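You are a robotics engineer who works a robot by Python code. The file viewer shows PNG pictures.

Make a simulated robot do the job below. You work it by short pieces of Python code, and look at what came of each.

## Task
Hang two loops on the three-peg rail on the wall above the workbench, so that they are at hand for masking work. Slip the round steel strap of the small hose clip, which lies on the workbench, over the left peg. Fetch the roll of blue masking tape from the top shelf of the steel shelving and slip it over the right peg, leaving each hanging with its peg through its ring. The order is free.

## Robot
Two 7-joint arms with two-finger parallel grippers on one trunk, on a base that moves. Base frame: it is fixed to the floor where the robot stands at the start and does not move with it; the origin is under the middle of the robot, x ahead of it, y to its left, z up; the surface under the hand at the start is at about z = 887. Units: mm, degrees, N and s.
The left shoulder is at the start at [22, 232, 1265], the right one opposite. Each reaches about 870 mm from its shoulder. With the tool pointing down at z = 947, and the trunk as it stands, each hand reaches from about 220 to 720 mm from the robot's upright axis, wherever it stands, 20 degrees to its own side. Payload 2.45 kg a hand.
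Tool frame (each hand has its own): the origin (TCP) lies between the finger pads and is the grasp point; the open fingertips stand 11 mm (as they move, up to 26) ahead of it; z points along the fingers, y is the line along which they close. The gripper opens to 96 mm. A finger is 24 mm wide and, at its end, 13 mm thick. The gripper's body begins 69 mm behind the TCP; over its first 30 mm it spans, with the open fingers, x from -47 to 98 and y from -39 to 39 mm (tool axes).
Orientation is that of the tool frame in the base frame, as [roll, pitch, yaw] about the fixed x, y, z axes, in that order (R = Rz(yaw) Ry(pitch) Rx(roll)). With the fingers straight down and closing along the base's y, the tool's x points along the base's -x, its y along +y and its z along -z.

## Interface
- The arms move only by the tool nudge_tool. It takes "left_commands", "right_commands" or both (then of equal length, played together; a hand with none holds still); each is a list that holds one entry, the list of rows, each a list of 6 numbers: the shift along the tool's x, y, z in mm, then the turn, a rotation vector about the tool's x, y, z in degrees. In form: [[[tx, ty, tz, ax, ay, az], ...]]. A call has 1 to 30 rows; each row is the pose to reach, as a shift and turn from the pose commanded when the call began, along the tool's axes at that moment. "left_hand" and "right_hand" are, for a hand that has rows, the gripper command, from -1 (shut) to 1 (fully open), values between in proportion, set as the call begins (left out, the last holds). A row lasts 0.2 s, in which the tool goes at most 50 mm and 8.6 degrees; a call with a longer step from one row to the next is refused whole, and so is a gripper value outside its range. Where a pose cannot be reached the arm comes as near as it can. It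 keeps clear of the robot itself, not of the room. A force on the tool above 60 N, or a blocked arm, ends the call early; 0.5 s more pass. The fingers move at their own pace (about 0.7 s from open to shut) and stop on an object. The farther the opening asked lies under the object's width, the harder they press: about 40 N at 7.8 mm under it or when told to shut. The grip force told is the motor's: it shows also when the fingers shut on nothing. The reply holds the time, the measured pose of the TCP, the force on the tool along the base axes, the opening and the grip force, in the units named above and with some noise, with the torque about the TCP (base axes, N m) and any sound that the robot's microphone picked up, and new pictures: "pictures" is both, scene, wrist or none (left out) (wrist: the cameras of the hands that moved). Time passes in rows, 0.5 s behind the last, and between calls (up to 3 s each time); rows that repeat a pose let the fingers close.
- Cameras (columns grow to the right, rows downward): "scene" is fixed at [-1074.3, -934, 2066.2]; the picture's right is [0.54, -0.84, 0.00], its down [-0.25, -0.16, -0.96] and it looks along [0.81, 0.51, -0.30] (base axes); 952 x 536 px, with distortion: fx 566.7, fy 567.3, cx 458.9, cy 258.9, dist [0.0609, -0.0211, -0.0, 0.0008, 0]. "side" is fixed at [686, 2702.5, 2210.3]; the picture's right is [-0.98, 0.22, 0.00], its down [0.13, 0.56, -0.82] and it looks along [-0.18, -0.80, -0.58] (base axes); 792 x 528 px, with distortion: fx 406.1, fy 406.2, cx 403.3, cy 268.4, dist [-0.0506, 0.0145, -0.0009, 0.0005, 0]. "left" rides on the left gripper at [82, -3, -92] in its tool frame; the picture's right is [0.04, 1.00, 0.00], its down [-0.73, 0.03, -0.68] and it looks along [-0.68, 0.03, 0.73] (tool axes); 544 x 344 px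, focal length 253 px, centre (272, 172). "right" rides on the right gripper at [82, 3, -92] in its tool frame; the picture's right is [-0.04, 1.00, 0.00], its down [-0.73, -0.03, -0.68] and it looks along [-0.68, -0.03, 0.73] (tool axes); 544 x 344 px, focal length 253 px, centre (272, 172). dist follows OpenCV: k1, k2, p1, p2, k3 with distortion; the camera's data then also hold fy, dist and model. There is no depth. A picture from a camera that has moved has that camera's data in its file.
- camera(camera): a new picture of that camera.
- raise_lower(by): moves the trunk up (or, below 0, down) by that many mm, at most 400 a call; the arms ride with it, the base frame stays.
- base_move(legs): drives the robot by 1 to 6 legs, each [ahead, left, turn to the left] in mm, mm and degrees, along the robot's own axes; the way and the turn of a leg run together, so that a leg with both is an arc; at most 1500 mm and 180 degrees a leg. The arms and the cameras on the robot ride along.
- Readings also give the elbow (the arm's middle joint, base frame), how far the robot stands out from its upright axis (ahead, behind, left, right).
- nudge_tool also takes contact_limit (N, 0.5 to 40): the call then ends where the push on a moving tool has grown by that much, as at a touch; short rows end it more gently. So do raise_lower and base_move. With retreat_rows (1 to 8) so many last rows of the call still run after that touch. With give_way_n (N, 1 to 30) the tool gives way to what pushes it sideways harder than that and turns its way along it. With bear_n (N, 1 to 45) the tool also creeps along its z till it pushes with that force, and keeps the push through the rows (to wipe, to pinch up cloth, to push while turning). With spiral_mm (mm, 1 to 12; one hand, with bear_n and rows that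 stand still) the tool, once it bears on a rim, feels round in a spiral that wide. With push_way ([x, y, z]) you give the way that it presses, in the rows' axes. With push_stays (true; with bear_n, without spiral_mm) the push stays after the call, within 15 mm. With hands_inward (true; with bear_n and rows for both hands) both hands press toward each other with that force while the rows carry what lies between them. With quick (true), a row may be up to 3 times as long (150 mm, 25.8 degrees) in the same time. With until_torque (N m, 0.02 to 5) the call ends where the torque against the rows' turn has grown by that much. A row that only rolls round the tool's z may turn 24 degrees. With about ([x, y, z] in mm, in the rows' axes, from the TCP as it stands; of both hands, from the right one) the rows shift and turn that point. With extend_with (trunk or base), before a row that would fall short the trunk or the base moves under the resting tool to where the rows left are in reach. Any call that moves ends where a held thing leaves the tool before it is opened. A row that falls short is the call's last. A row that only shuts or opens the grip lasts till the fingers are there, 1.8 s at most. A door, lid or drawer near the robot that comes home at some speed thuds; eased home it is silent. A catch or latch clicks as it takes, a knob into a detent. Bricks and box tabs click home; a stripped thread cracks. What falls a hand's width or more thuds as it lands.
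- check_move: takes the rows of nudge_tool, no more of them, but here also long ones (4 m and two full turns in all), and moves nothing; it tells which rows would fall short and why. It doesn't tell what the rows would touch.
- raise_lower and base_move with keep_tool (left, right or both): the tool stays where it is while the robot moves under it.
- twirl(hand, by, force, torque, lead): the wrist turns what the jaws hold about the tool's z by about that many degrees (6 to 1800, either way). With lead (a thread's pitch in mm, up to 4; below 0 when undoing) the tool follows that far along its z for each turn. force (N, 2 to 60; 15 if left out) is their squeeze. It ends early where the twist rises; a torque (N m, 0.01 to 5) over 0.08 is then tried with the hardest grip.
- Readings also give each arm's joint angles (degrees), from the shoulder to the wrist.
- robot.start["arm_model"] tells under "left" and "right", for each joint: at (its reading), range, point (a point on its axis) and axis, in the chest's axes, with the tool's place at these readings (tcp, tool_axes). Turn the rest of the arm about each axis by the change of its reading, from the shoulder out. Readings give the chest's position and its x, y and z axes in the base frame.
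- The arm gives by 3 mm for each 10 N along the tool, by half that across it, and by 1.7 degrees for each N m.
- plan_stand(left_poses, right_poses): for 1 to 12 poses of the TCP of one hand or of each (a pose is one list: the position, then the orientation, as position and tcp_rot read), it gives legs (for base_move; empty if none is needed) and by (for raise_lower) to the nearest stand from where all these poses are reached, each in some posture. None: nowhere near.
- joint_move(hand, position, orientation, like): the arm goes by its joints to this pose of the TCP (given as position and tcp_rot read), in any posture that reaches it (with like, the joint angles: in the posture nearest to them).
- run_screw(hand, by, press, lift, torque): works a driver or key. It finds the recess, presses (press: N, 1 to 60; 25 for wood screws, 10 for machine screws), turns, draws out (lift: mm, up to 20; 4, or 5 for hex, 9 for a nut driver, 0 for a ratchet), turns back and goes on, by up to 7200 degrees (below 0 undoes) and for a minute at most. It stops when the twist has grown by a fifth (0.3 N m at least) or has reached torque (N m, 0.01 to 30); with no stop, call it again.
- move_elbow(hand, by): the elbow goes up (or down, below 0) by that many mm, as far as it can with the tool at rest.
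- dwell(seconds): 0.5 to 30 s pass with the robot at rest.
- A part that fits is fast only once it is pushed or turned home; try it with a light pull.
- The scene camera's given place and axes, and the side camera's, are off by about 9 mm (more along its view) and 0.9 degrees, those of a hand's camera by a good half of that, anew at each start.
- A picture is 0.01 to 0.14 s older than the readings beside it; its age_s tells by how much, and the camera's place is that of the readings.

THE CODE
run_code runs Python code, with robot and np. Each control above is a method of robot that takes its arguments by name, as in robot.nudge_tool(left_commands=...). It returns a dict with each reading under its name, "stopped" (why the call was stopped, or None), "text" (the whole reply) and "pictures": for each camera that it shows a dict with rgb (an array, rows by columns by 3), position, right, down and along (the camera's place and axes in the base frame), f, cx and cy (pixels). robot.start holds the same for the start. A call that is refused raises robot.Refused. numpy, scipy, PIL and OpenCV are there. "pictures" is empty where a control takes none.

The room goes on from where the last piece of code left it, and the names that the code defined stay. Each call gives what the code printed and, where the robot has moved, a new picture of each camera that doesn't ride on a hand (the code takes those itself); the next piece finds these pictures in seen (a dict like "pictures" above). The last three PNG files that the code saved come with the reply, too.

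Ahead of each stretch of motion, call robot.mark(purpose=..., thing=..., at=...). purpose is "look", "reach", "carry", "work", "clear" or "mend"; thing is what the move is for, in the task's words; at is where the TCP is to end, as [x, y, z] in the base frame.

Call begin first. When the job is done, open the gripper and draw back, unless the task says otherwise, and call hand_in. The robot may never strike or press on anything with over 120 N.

Request:
begin()

```text
The code runs in /workdir/runs/start0.
t: 0.0
left_position: [383.4, -9.4, 1516.8]
left_tcp_rot: [-180.0, 0.0, -179.9]
left_contact_force: [0.3, 0.0, 0.1]
left_wrist_torque: [0.02, -0.03, -0.01]
left_gripper_width: 96.0
left_grasp_force: 0.1
left_joint angles: [154.2, -2.0, -118.2, 47.9, 155.4, -114.9, 48.4]
left_elbow: [188.4, 192.9, 1564.2]
right_position: [339.8, -445.5, 996.3]
right_tcp_rot: [-179.9, -0.1, -179.8]
right_contact_force: [0.3, -0.1, 0.3]
right_wrist_torque: [-0.01, -0.01, 0.01]
right_gripper_width: 96.2
right_grasp_force: 0.0
right_joint angles: [-0.6, 91.2, -9.9, 120.3, 85.2, -79.9, 30.6]
right_elbow: [51.1, -576.0, 1265.3]
trunk travel left (down, up): [-432.0, 135.0]
robot x, y, heading: [-0.6, -4.3, 0.0]
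stands out: [437.0, 276.0, 292.0, 647.0]
chest position: [4.8, -4.6, 1264.2]
chest axes: [[0.9999, 0.0, -0.0127], [0.0, 1.0, 0.0031], [0.0127, -0.0031, 0.9999]]
at 0 s; pictures: scene, side
```

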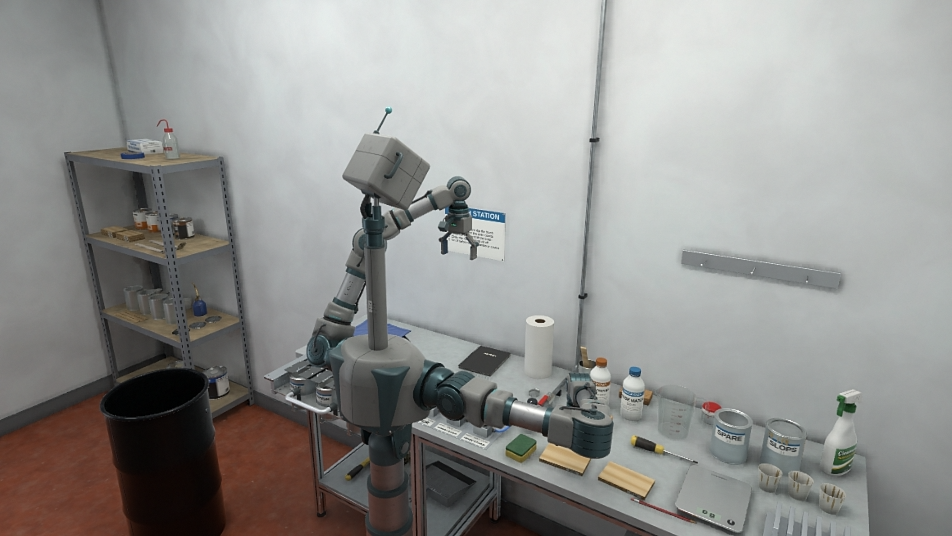

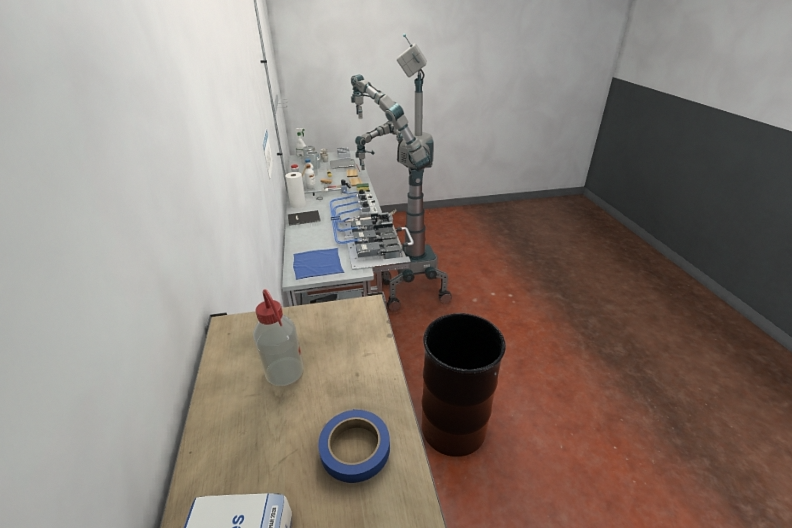

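```python
import cv2, json
from PIL import Image
print(robot.start.keys())
print(robot.start['text'])
print(json.dumps(robot.start['arm_model'],default=lambda o: np.array(o).tolist()))
P={}
for c in ['scene','side','left','right']:
    r=robot.camera(camera=c)
    p=r['pictures'][c]
    P[c]=p
    print(c,{k:(v if k!='rgb' else v.shape) for k,v in p.items()})
def save(img,name,s=1,box=None):
    im=Image.fromarray(np.asarray(img))
    if box: im=im.crop(box)
    if s!=1: im=im.resize((int(im.width*s),int(im.height*s)),Image.BICUBIC)
    im.save(name)
save(P['left']['rgb'],'l.png',2)
save(P['right']['rgb'],'r.png',2)
save(P['scene']['rgb'],'s.png',3,(440,230,900,536))
```

```text
dict_keys(['stopped', 'text', 't', 'left_position', 'left_tcp_rot', 'left_contact_force', 'left_wrist_torque', 'left_gripper_width', 'left_grasp_force', 'left_joint angles', 'left_elbow', 'right_position', 'right_tcp_rot', 'right_contact_force', 'right_wrist_torque', 'right_gripper_width', 'right_grasp_force', 'right_joint angles', 'right_elbow', 'trunk travel left (down, up)', 'robot x, y, heading', 'stands out', 'chest position', 'chest axes', 'pictures', 'arm_model'])
t: 0.0
left_position: [383.4, -9.4, 1516.8]
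left_tcp_rot: [-180.0, 0.0, -179.9]
left_contact_force: [0.3, 0.0, 0.1]
left_wrist_torque: [0.02, -0.03, -0.01]
left_gripper_width: 96.0
left_grasp_force: 0.1
left_joint angles: [154.2, -2.0, -118.2, 47.9, 155.4, -114.9, 48.4]
left_elbow: [188.4, 192.9, 1564.2]
right_position: [339.8, -445.5, 996.3]
right_tcp_rot: [-179.9, -0.1, -179.8]
right_contact_force: [0.3, -0.1, 0.3]
right_wrist_torque: [-0.01, -0.01, 0.01]
right_gripper_width: 96.2
right_grasp_force: 0.0
right_joint angles: [-0.6, 91.2, -9.9, 120.3, 85.2, -79.9, 30.6]
right_elbow: [51.1, -576.0, 1265.3]
trunk travel left (down, up): [-432.0, 135.0]
robot x, y, heading: [-0.6, -4.3, 0.0]
stands out: [437.0, 276.0, 292.0, 647.0]
chest position: [4.8, -4.6, 1264.2]
chest axes: [[0.9999, 0.0, -0.0127], [0.0, 1.0, 0.0031], [0.0127, -0.0031, 0.9999]]
{"left": {"at": [154.2, -2.02, -118.18, 47.86, 155.43, -114.88, 48.4], "range": [[-66.0, 170.0], [-23.0, 147.0], [-147.0, 147.0], [2.0, 144.0], [-164.0, 164.0], [-115.0, 115.0], [-172.0, 172.0]], "point": [[16.8, 165.4, 0.7], [16.8, 236.4, 0.5], [61.3, 233.0, 93.3], [177.8, 198.4, 302.7], [239.6, 147.2, 371.7], [368.0, 1.7, 465.3], [368.8, 1.3, 410.3]], "axis": [[0.0, -1.0, 0.0031], [-0.9014, 0.0014, 0.433], [-0.4327, 0.0324, -0.9009], [0.8018, 0.4708, -0.3681], [-0.596, 0.6755, -0.4342], [-0.7475, -0.6642, -0.0071], [-0.0152, 0.0064, 0.9999]], "slides": [false, false, false, false, false, false, false], "tcp": [371.1, 0.4, 258.7], "tool_axes": [[-0.9999, -0.0004, -0.0152], [-0.0003, 1.0, -0.0064], [0.0152, -0.0064, -0.9999]]}, "right": {"at": [-0.57, 91.15, -9.94, 120.32, 85.19, -79.88, 30.62], "range": [[-66.0, 170.0], [-23.0, 147.0], [-147.0, 147.0], [2.0, 144.0], [-164.0, 164.0], [-115.0, 115.0], [-172.0, 172.0]], "point": [[16.7, -157.4, 1.7], [16.7, -228.4, 2.0], [16.7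, -331.3, 4.4], [46.7, -571.6, 4.5], [147.9, -547.1, -14.6], [330.8, -439.2, -50.6], [331.6, -439.5, -105.6]], "axis": [[0.0, -1.0, 0.0031], [-1.0, 0.0001, 0.0074], [0.0001, -0.9997, 0.0233], [0.1798, 0.0229, 0.9834], [0.8491, 0.5011, -0.1669], [0.51, -0.8601, 0.012], [0.0138, -0.0057, -0.9999]], "slides": [false, false, false, false, false, false, false], "tcp": [333.7, -440.4, -257.1], "tool_axes": [[-0.9999, -0.001, -0.0138], [-0.0009, 1.0, -0.0058], [0.0138, -0.0057, -0.9999]]}}
scene {'position': array([-1074.3,  -934. ,  2066.2]), 'right': array([ 0.536 , -0.8442,  0.    ]), 'down': array([-0.2502, -0.1589, -0.9551]), 'along': array([ 0.8063,  0.512 , -0.2964]), 'f': 566.7, 'cx': 458.9, 'cy': 258.9, 'fy': 567.3, 'dist': array([ 0.0609, -0.0211, -0.    ,  0.0008,  0.    ]), 'model': 'radial', 'age_s': 0.111, 'rgb': (536, 952, 3)}
side {'position': array([ 686. , 2702.5, 2210.3]), 'right': array([-0.9763,  0.2163,  0.    ]), 'down': array([ 0.1251,  0.5645, -0.8159]), 'along': array([-0.1765, -0.7966, -0.5782]), 'f': 406.1, 'cx': 403.3, 'cy': 268.4, 'fy': 406.2, 'dist': array([-0.0506,  0.0145, -0.0009,  0.0005,  0.    ]), 'model': 'radial', 'age_s': 0.065, 'rgb': (528, 792, 3)}
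left {'position': array([ 301. ,  -12.5, 1607.7]), 'right': array([-4.030e-02,  9.992e-01, -1.000e-04]), 'down': array([0.7342, 0.0296, 0.6782]), 'along': array([ 0.6777,  0.0273, -0.7348]), 'f': 252.9, 'cx': 272.0, 'cy': 172.0, 'age_s': 0.024, 'rgb': (344, 544, 3)}
right {'position': array([ 257.9, -443. , 1090. ]), 'right': array([3.710e-02, 9.993e-01, 2.000e-04]), 'down': array([ 0.7339, -0.0274,  0.6787]), 'along': array([ 0.6783, -0.025 , -0.7344]), 'f': 252.9, 'cx': 272.0, 'cy': 172.0, 'age_s': 0.038, 'rgb': (344, 544, 3)}
at 0 s; pictures: l.png, r.png, s.png
```

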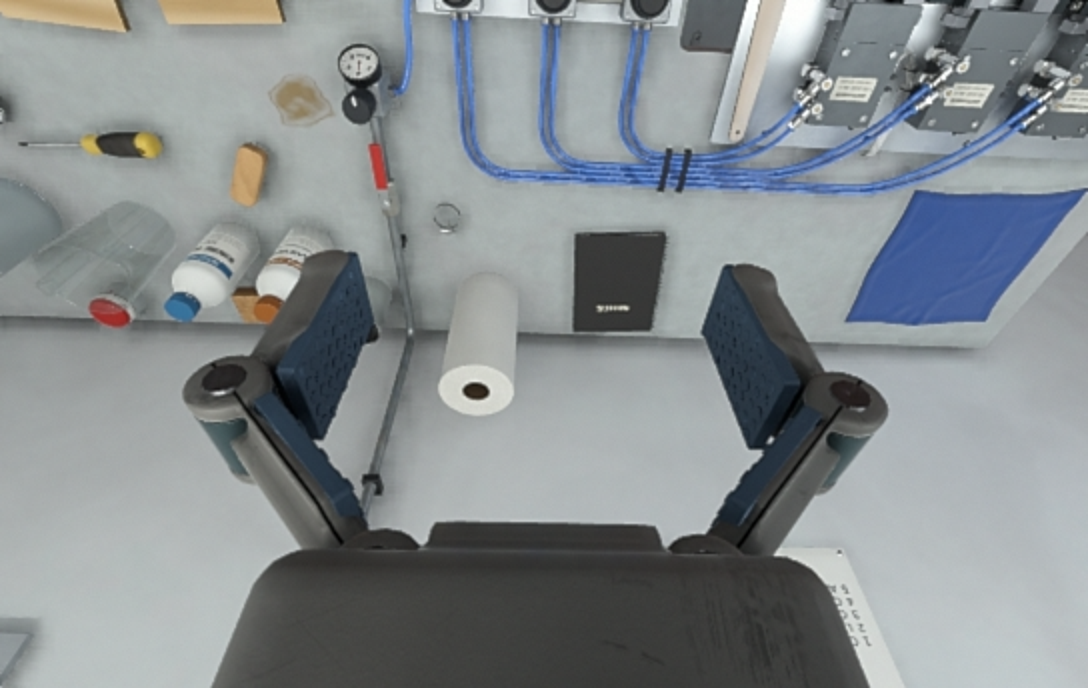

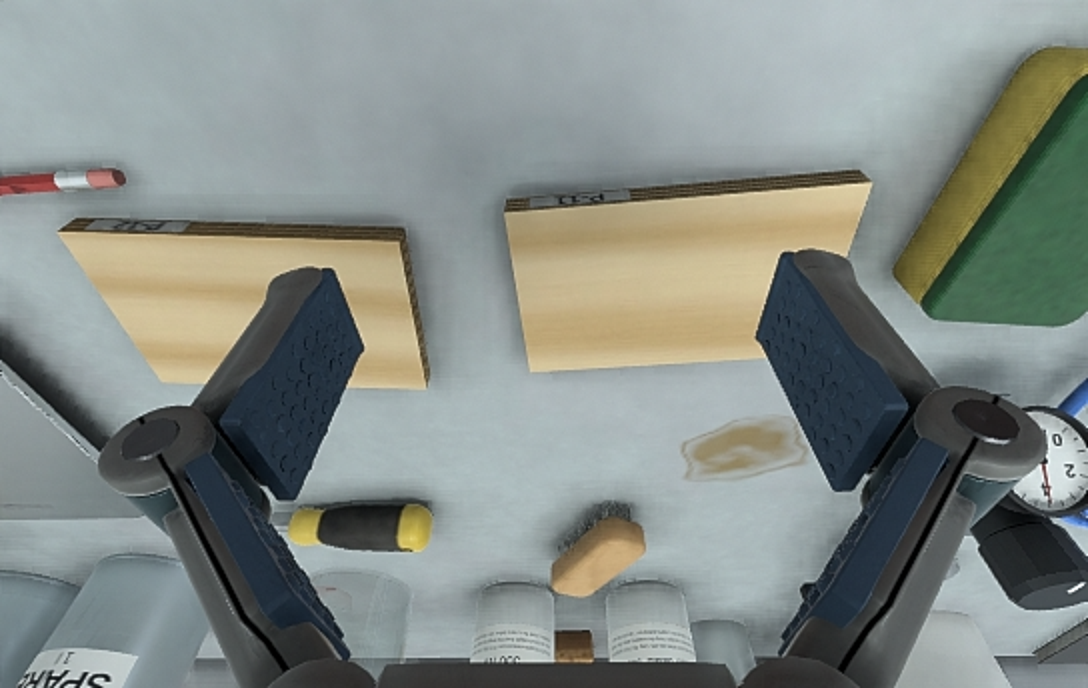

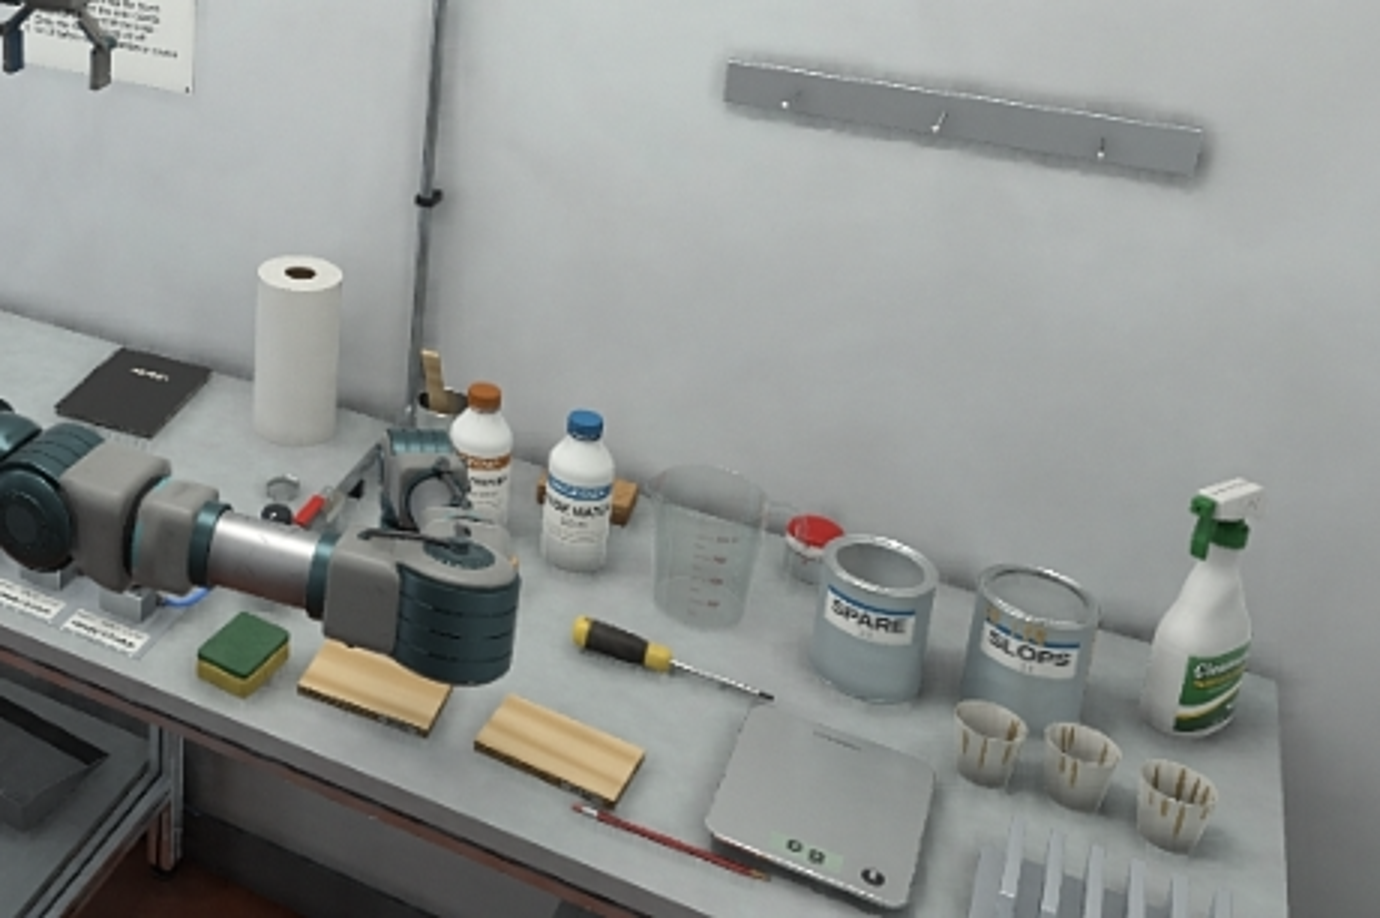

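```python
from scipy.spatial.transform import Rotation as Rot
def ray(p,u,v):
    f=p['f']; fy=p.get('fy',f)
    if 'dist' in p:
        K=np.array([[f,0,p['cx']],[0,fy,p['cy']],[0,0,1.]])
        x,y=cv2.undistortPoints(np.array([[[u,v]]],float),K,np.array(p['dist'],float))[0,0]
    else:
        x=(u-p['cx'])/f; y=(v-p['cy'])/fy
    d=np.array(p['right'])*x+np.array(p['down'])*y+np.array(p['along'])
    return np.array(p['position'],float),d/np.linalg.norm(d)
def onplane(p,u,v,val,ax=2):
    o,d=ray(p,u,v); return o+d*(val-o[ax])/d[ax]
def proj(p,X):
    X=np.array(X,float)-np.array(p['position'])
    z=X@np.array(p['along']); x=X@np.array(p['right'])/z; y=X@np.array(p['down'])/z
    if 'dist' in p:
        k1,k2,p1,p2,k3=p['dist']; r2=x*x+y*y; q=1+k1*r2+k2*r2*r2+k3*r2**3
        x,y=x*q+2*p1*x*y+p2*(r2+2*x*x), y*q+p1*(r2+2*y*y)+2*p2*x*y
    return np.array([p['cx']+p['f']*x,p['cy']+p.get('fy',p['f'])*y]).T
def tri(*obs):
    A=np.zeros((3,3));b=np.zeros(3);rs=[]
    for p,u,v in obs:
        o,d=ray(p,u,v);M=np.eye(3)-np.outer(d,d);A+=M;b+=M@o;rs.append((o,M))
    X=np.linalg.solve(A,b)
    return X,[round(float(np.linalg.norm(M@(X-o))),1) for o,M in rs]
np.set_printoptions(precision=1,suppress=True)
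print('clip',tri((P['left'],223.5,108.5),(P['scene'],534.3,392.7)))
print(onplane(P['left'],223.5,108.5,892),onplane(P['scene'],534.3,392.7,892))
print('tape',tri((P['side'],354,442),(P['scene'],132.5,154)))
def avg(c,n=6):
    ps=[robot.camera(camera=c)['pictures'][c] for i in range(n)]
    p=dict(ps[-1]); p['rgb']=np.mean([q['rgb'].astype(float) for q in ps],0).round().astype(np.uint8); return p
for c in P: P[c]=avg(c)
save(P['left']['rgb'],'l.png',12,(190,80,260,140))
save(P['scene']['rgb'],'s.png',7,(50,100,240,220))
save(P['side']['rgb'],'r.png',4,(240,20,480,330))
```

```text
clip (array([ 678.3, -146.9,  942.5]), [10.8, 10.8])
[ 697.2 -148.3  892. ] [ 771.7 -115.5  892. ]
tape (array([ 690.8, 2360.2, 1667.2]), [7.3, 7.3])
at 0 s; pictures: l.png, s.png, r.png
```

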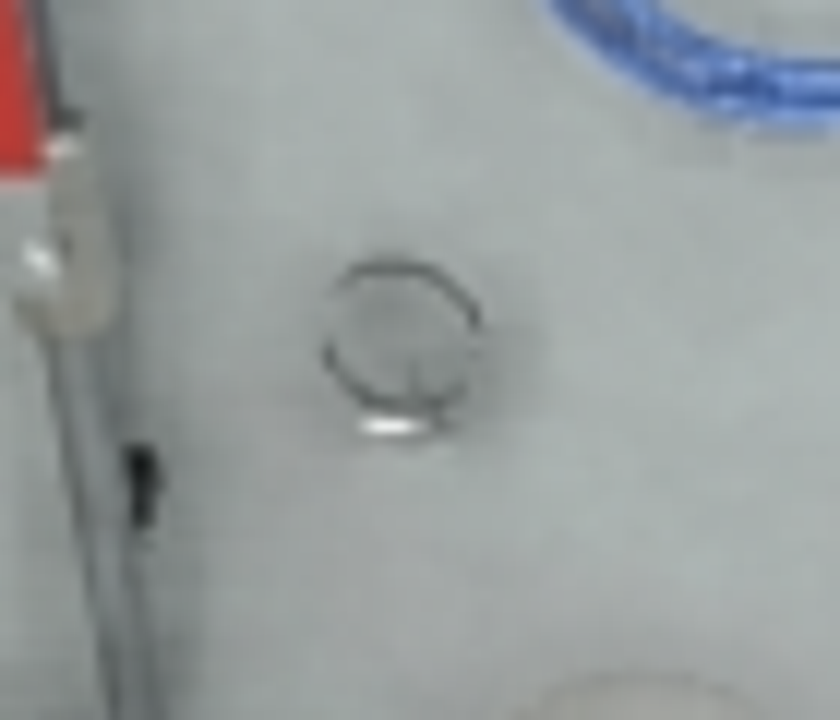

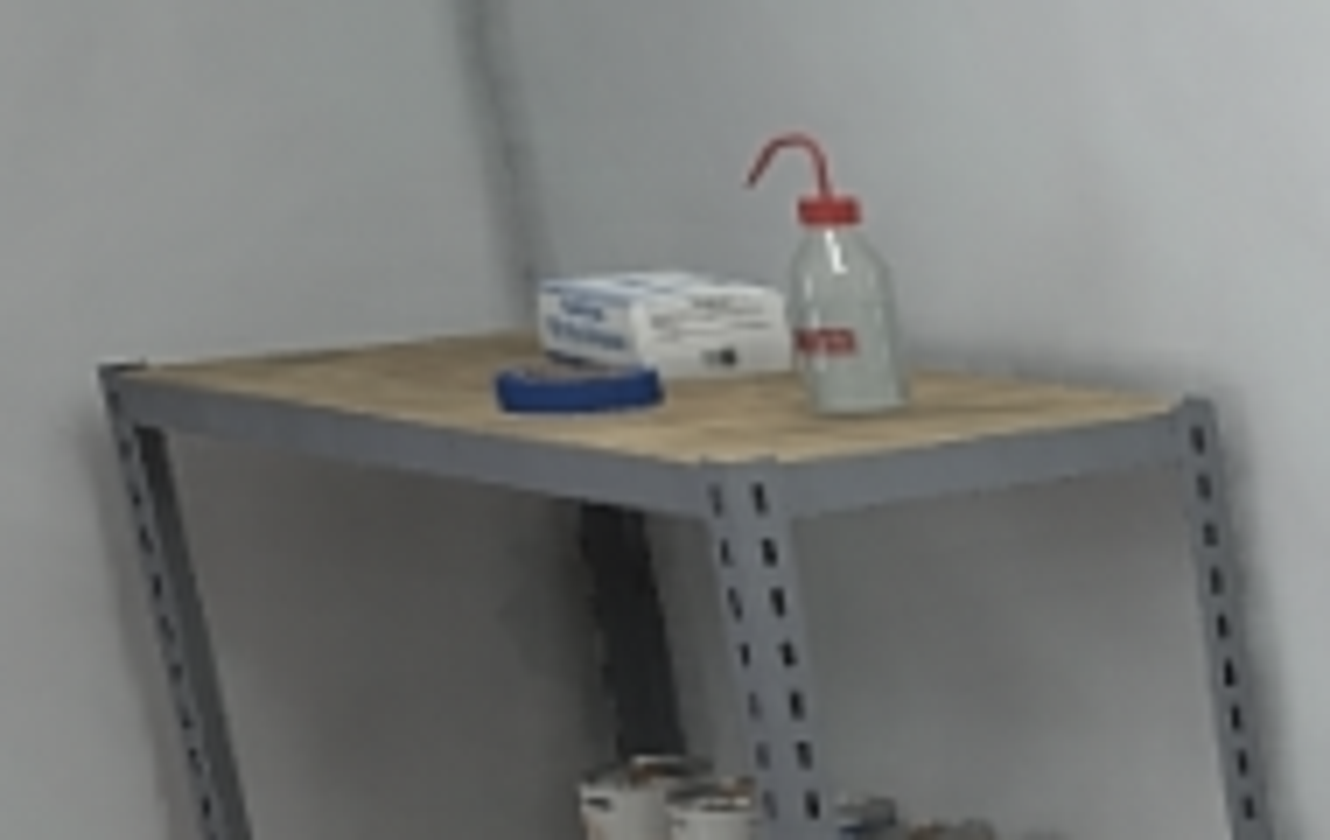

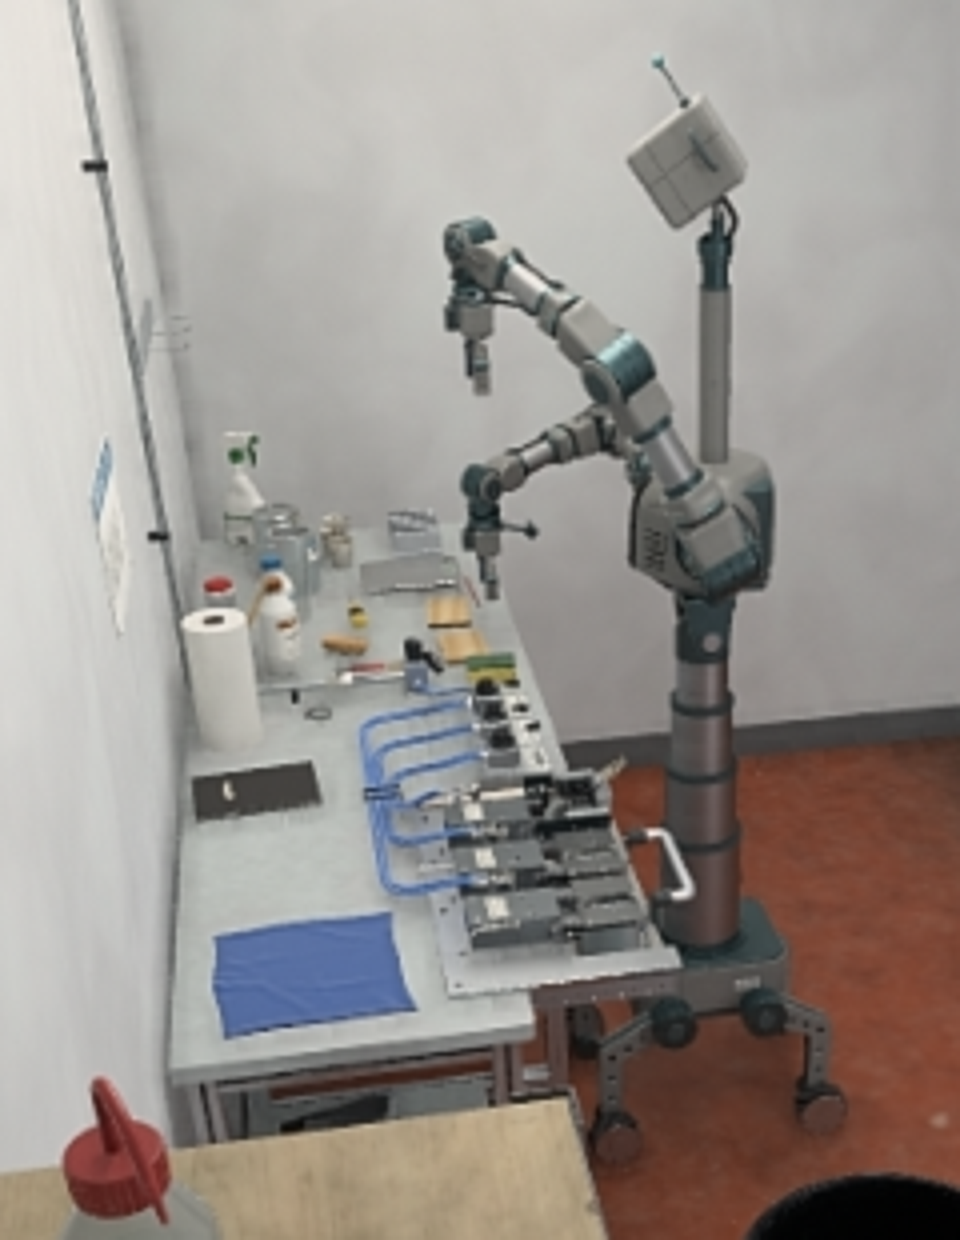

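```python
from PIL import ImageDraw
def zoom(p,name,box,s,step=20,pts=None):
    img=p['rgb'] if isinstance(p,dict) else p
    im=Image.fromarray(np.asarray(img)).crop(box)
    im=im.resize((im.width*s,im.height*s),Image.BICUBIC)
    d=ImageDraw.Draw(im)
    f=lambda u,v:((u-box[0]+.5)*s,(v-box[1]+.5)*s)
    for u in range((box[0]//step+1)*step,box[2],step):
        x,_=f(u,0); d.line([x,0,x,8],fill=(255,0,0)); d.text((x+2,8),str(u),fill=(255,0,0))
    for v in range((box[1]//step+1)*step,box[3],step):
        _,y=f(0,v); d.line([0,y,8,y],fill=(255,0,0)); d.text((10,y-5),str(v),fill=(255,0,0))
    if pts is not None:
        for u,v in pts:
            x,y=f(u,v); d.ellipse([x-2,y-2,x+2,y+2],outline=(255,0,255))
    im.save(name)
zoom(P['scene'],'a.png',(420,160,660,340),6)
zoom(P['scene'],'b.png',(440,305,720,515),5)
zoom(P['side'],'c.png',(255,50,395,230),7)
```

```text
at 0 s; pictures: a.png, b.png, c.png
```

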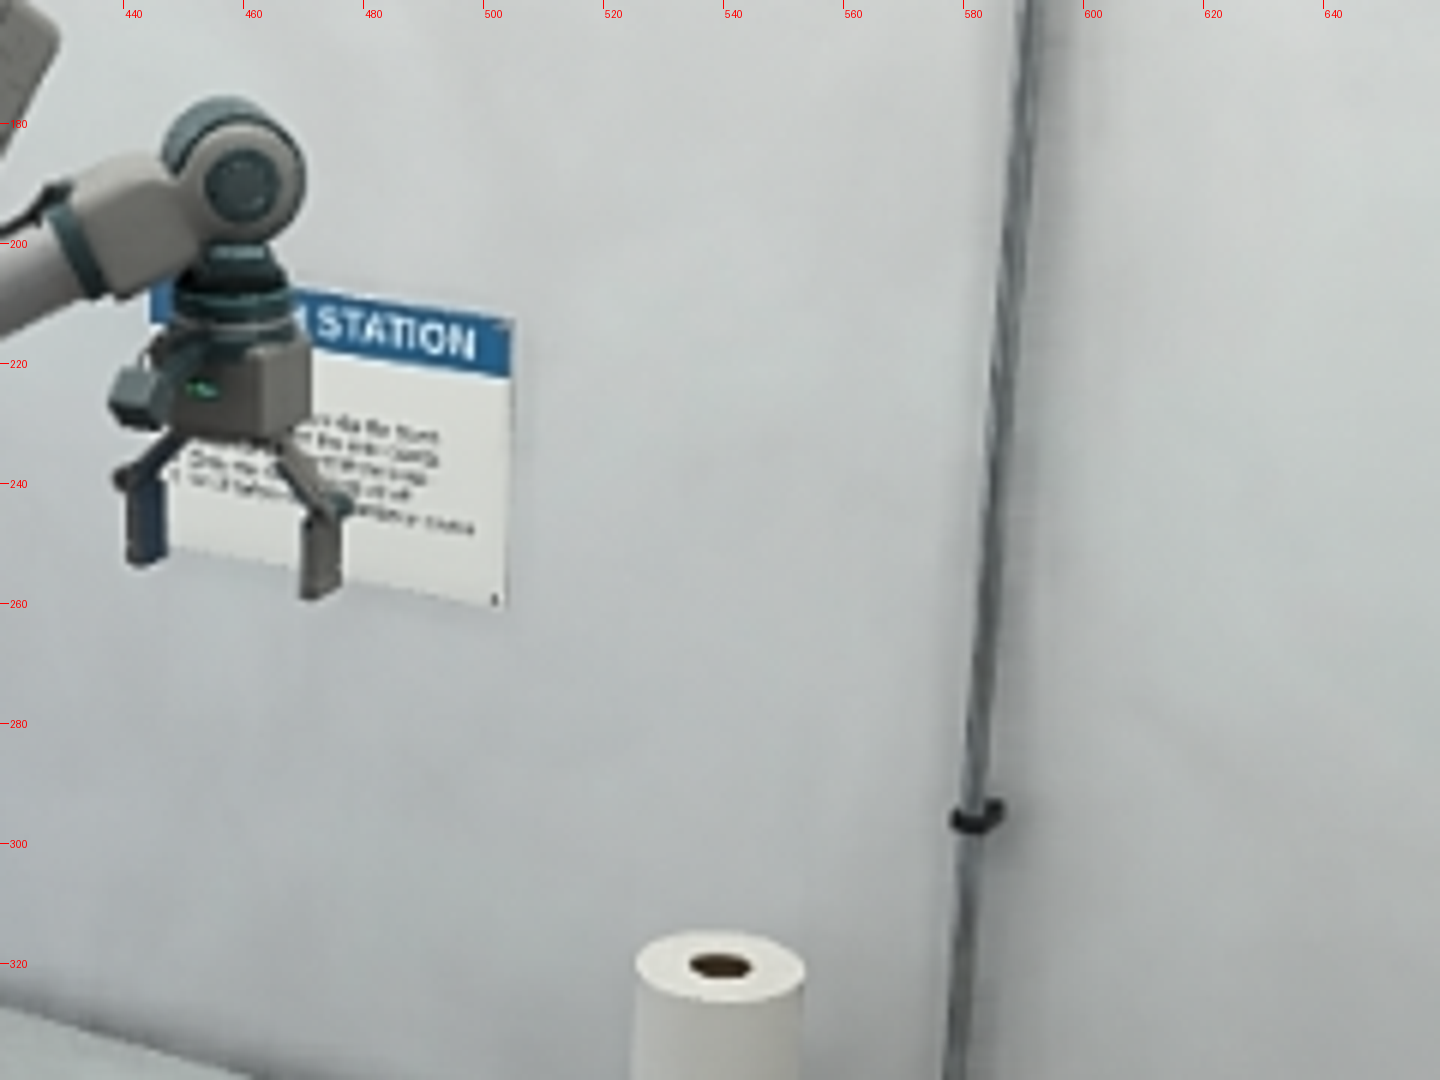

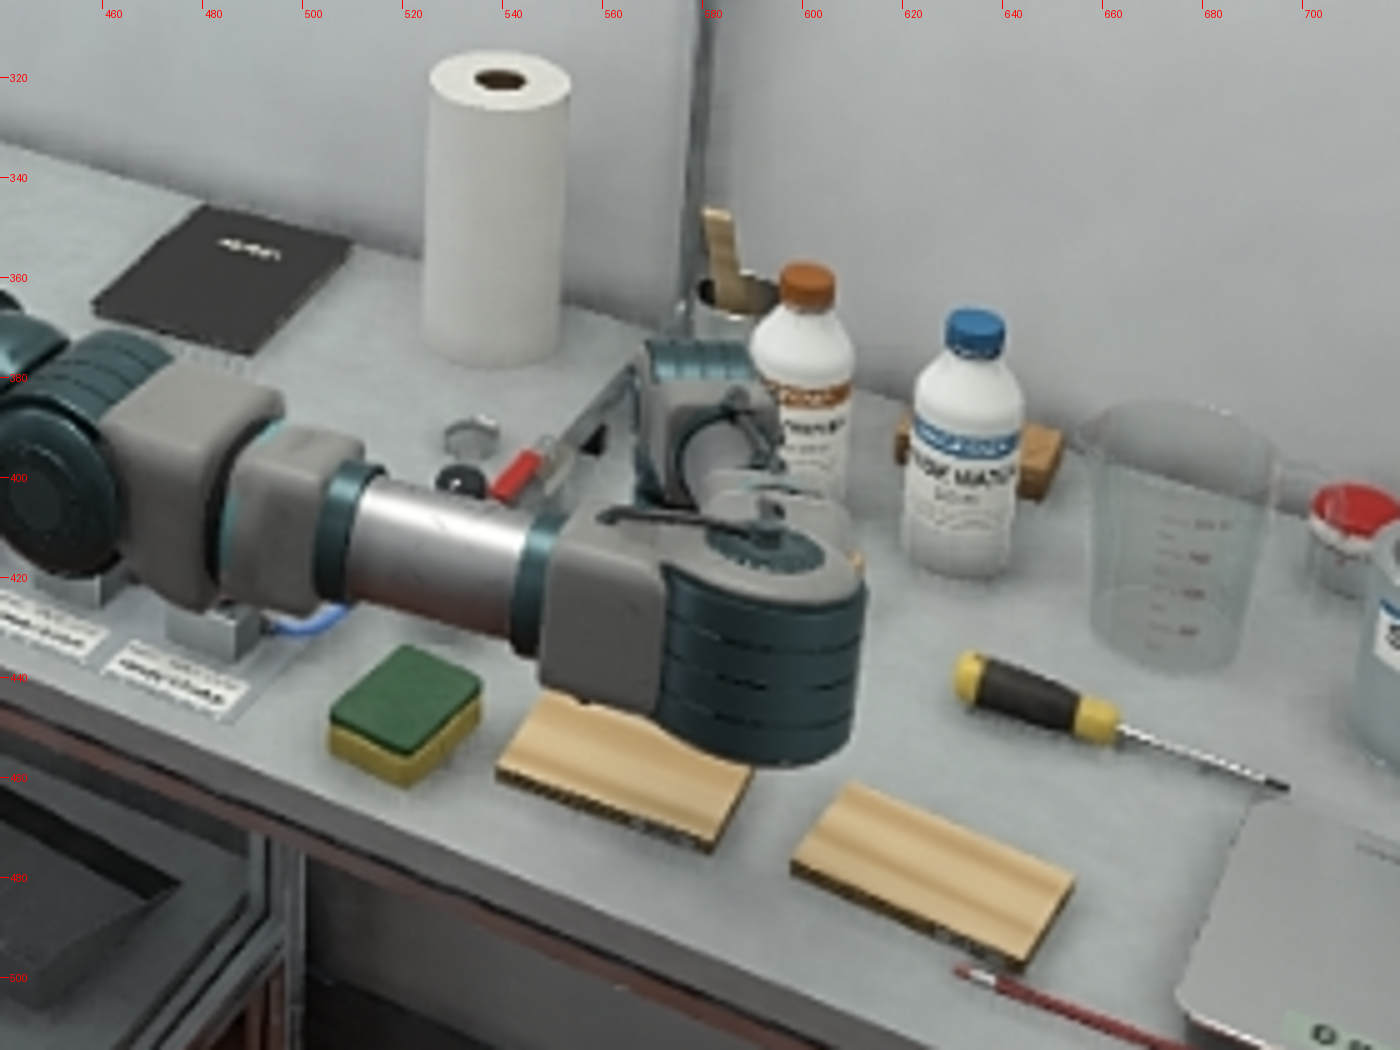

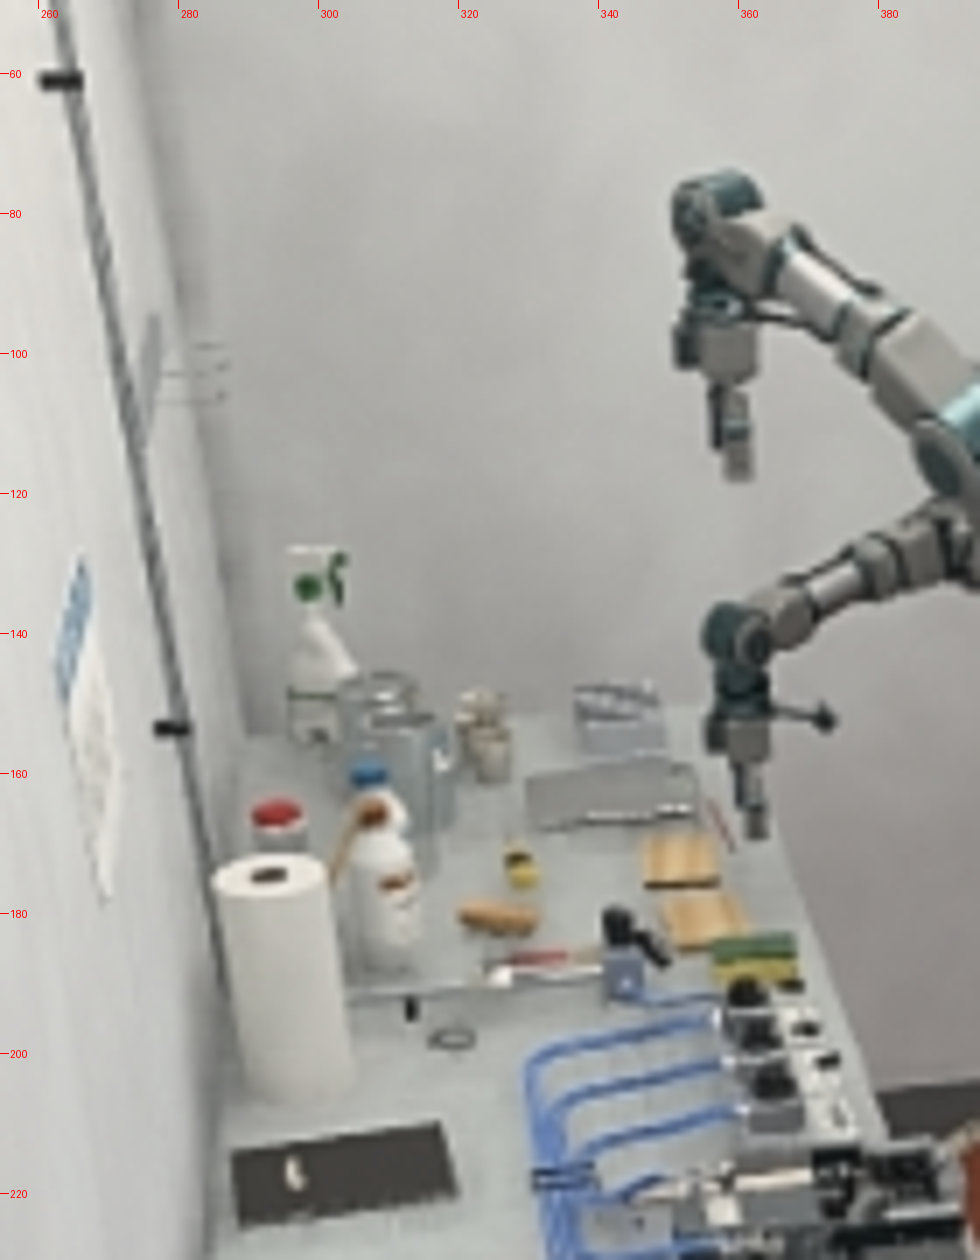

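```python
from scipy.optimize import least_squares
h=lambda x,y:(x/2-.25,y/2-.25)
OBS={
'roll':{'scene':(539.5,320.5),'side':(292.9,174.5),'left':h(476,391)},
'brk':{'scene':(581.3,296.3),'side':(280,153.5),'left':h(372,482)},
'bcap':{'scene':(634.5,368.5),'side':(307.2,159.3),'left':h(181,307)},
'ocap':{'scene':(601,359),'side':(307.5,164.8)},
'nfl':{'scene':(480.5,345.3),'side':(288.5,224.6),'left':h(652,330)},
'nfr':{'scene':(510.1,352.7),'side':(287.5,214.2),'left':h(574,331)},
'nnr':{'scene':(489.7,374.5),'side':(317.5,209.9),'left':h(575,234)},
'nnl':{'scene':(457.7,365.0),'side':(319.9,220.4),'left':h(665,233)},
'clip':{'scene':(533.9,392),'side':(318.9,197.8),'left':(223.1,107.6)},
'b1nl':{'scene':(538.9,457.1),'right':h(871,181)},
'b1nr':{'scene':(581.9,472.7),'right':h(504,212)},
'b1fr':{'left':h(168,23),'right':h(530,372)},
'b2nl':{'scene':(597.7,476.3),'right':h(401,241),'side':(357.2,175.3)},
'b2nr':{'scene':(644.3,496.1),'right':h(58,232)},
'b2fr':{'scene':(654.5,480.3),'right':h(163,381)},
'b2fl':{'scene':(609.5,460.9),'right':h(426,388),'left':h(127,31),'side':(346.3,175.3)},
'pin':{'scene':(501.8,259.4),'left':h(840,552)},
'red':{'scene':(711,405.5),'side':(294,165.6),'left':h(110,312)},
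'brk2':{'scene':(594,140),'side':(264.5,61)},
'shf':{'scene':(154.5,165.4),'side':(382,294.3)},
'shb':{'scene':(222,156.6),'side':(210,315)},
'wcap':{'scene':(168,128),'side':(269,307)},
'tape':{'scene':(132.2,152.8),'side':(354,442)},
'ant':{'scene':(388.5,109.5),'side':(404,35.3)},
'pegL':{'scene':(701.3,264.3),'side':(286,106.2)},
'pegM':{'scene':(751.5,272.3),'side':(286,101.8)},
'pegR':{'scene':(806.7,280.7),'side':(285.8,98.7)},
'f1':{'scene':(443.3,253),'side':(360,117.7)},
'f2':{'scene':(472.8,258.5)},
'f3':{'side':(362.5,168.8)},
}
KN={'f1':[383.4,-9.4+54,1505.8],'f2':[383.4,-9.4-54,1505.8],'f3':[339.8,-445.5+54,985.3]}
cams=['scene','side','left','right']
def adj(p,x):
    q=dict(p);R=Rot.from_rotvec(np.radians(x[3:6])).as_matrix()
    q['position']=np.array(p['position'])+x[:3]
    for k in['right','down','along']:q[k]=R@np.array(p[k])
    return q
names=list(OBS)
X0=[KN[n] if n in KN else tri(*[(P[c],*uv) for c,uv in OBS[n].items()])[0] for n in names]
def res(x):
    r=[];C={}
    for i,c in enumerate(cams):
        xi=x[6*i:6*i+6];C[c]=adj(P[c],xi);s=1 if i<2 else .5
        r+=list(xi[:3]/(7*s))+list(xi[3:]/(.6*s))
    X=x[24:].reshape(-1,3)
    for n,Xi in zip(names,X):
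        for c,uv in OBS[n].items(): r+=list((proj(C[c],Xi)-uv)/.6)
        if n in KN:r+=list((Xi-KN[n])/2)
        if n=='clip':r.append((Xi[2]-893)/3)
        if n[:2] in('b1','b2'):r.append((Xi[2]-896)/4)
    return np.array(r)
s=least_squares(res,np.r_[np.zeros(24),np.ravel(X0)],loss='soft_l1')
np.set_printoptions(precision=2)
print(s.cost,s.x[:24].reshape(4,6))
np.set_printoptions(precision=1)
XX=dict(zip(names,s.x[24:].reshape(-1,3)));CX={c:s.x[6*i:6*i+6] for i,c in enumerate(cams)}
C={c:adj(P[c],CX[c]) for c in cams}
for n in names:print(n,XX[n],[ (c,proj(C[c],XX[n])-uv) for c,uv in OBS[n].items()])
zoom(P['scene'],'a.png',(672,238,852,300),8)
zoom(P['side'],'b.png',(300,390,450,500),8)
zoom(P['side'],'c.png',(262,85,302,120),24,step=5)
```

```text
66.01247395738554 [[ 12.33  -0.05  -1.57  -0.32   1.11   0.01]
 [  5.96  -0.71   0.03  -0.07   0.04  -0.04]
 [-16.39   1.91   0.6    0.04  -1.34   0.17]
 [  3.13  -3.51  -8.97  -0.01   0.1   -0.03]]
roll [ 862.2  -87.9 1114.8] [('scene', array([ 0.1, -0.1])), ('side', array([0.1, 0.2])), ('left', array([ 0., -0.]))]
brk [ 936.4 -228.2 1225.5] [('scene', array([ 0.4, -0.6])), ('side', array([ 0.1, -0.1])), ('left', array([ 0.2, -0.4]))]
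bcap [ 758.2 -495.9 1069. ] [('scene', array([-0.3,  0.5])), ('side', array([0.2, 0.3])), ('left', array([-0.2,  0.7]))]
ocap [ 761.2 -376.4 1071.6] [('scene', array([-0. ,  0.1])), ('side', array([-0.1, -0.1]))]
nfl [926.5 222.2 893.6] [('scene', array([-0.1, -0.1])), ('side', array([-0.3, -0.1])), ('left', array([-0.1, -0.3]))]
nfr [932.9  74.3 895.7] [('scene', array([ 0.3, -0.3])), ('side', array([-0.1,  0. ])), ('left', array([ 0.2, -0.4]))]
nnr [722.6  57.9 895.4] [('scene', array([ 0.3, -0.2])), ('side', array([0.3, 0.2])), ('left', array([ 0.1, -0. ]))]
nnl [715.3 205.4 894.7] [('scene', array([0.6, 0.7])), ('side', array([ 0. , -0.6])), ('left', array([0.8, 0.1]))]
clip [ 700.7 -147.4  892.7] [('scene', array([0.1, 0. ])), ('side', array([0.6, 0. ])), ('left', array([0. , 0.2]))]
b1nl [ 348.5 -328.   900.9] [('scene', array([-0.4,  0.2])), ('right', array([-0.1,  0. ]))]
b1nr [ 358.4 -466.4  896.4] [('scene', array([-0.2,  0.1])), ('right', array([-0.,  0.]))]
b1fr [ 450.7 -461.2  895.9] [('left', array([-0.,  0.])), ('right', array([ 0., -0.]))]
b2nl [ 370.9 -511.2  894.9] [('scene', array([-0.3,  0.1])), ('right', array([-0.1,  0.1])), ('side', array([0., 0.]))]
b2nr [ 360.8 -651.4  895.9] [('scene', array([-0.2,  0.3])), ('right', array([-0. ,  0.1]))]
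b2fr [ 451.2 -658.4  894.7] [('scene', array([ 0.2, -0.9])), ('right', array([-0. , -0.2]))]
b2fl [ 462.3 -518.5  894.4] [('scene', array([ 0. , -0.3])), ('right', array([ 0.2, -0.2])), ('left', array([-0.8,  0.2])), ('side', array([-0.1,  0.7]))]
pin [-2369.6 -1628.5  2556.9] [('scene', array([-0.1,  0.2])), ('left', array([-0.2, 23.7]))]
red [ 882.8 -735.8  941. ] [('scene', array([ 0.1, -0.2])), ('side', array([-0.1, -0.1])), ('left', array([ 0.1, -0.3]))]
brk2 [ 937.  -233.5 1823.8] [('scene', array([ 0., -0.])), ('side', array([0., 0.]))]
shf [ 577.8 1952.  1600.2] [('scene', array([-0.7,  0.3])), ('side', array([-0.3, -0.1]))]
shb [ 969.7 1946.2 1602.4] [('scene', array([ 0.3, -0.4])), ('side', array([0.1, 0.1]))]
wcap [ 801.4 2141.9 1760.3] [('scene', array([ 0., -0.])), ('side', array([0., 0.]))]
tape [ 689.7 2335.8 1623.8] [('scene', array([-0.1,  0. ])), ('side', array([-0., -0.]))]
ant [  89.7    8.  1970.4] [('scene', array([-0. ,  0.2])), ('side', array([-0.1, -0.7]))]
pegL [ 869.  -648.1 1449.5] [('scene', array([-0. ,  0.1])), ('side', array([-0.1, -0.2]))]
pegM [ 871.2 -793.9 1448.6] [('scene', array([-0.,  0.])), ('side', array([-0., -0.]))]
pegR [ 877.2 -940.  1446.9] [('scene', array([-0.1,  0.2])), ('side', array([-0.2, -0.7]))]
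f1 [ 383.    45.4 1506.3] [('scene', array([ 0.4, -0.1])), ('side', array([0.3, 0.4]))]
f2 [ 383.6  -63.6 1505.9] [('scene', array([-0.1,  0. ]))]
f3 [ 339.5 -391.7  986. ] [('side', array([-0.2,  1.1]))]
at 0 s; pictures: a.png, b.png, c.png
```

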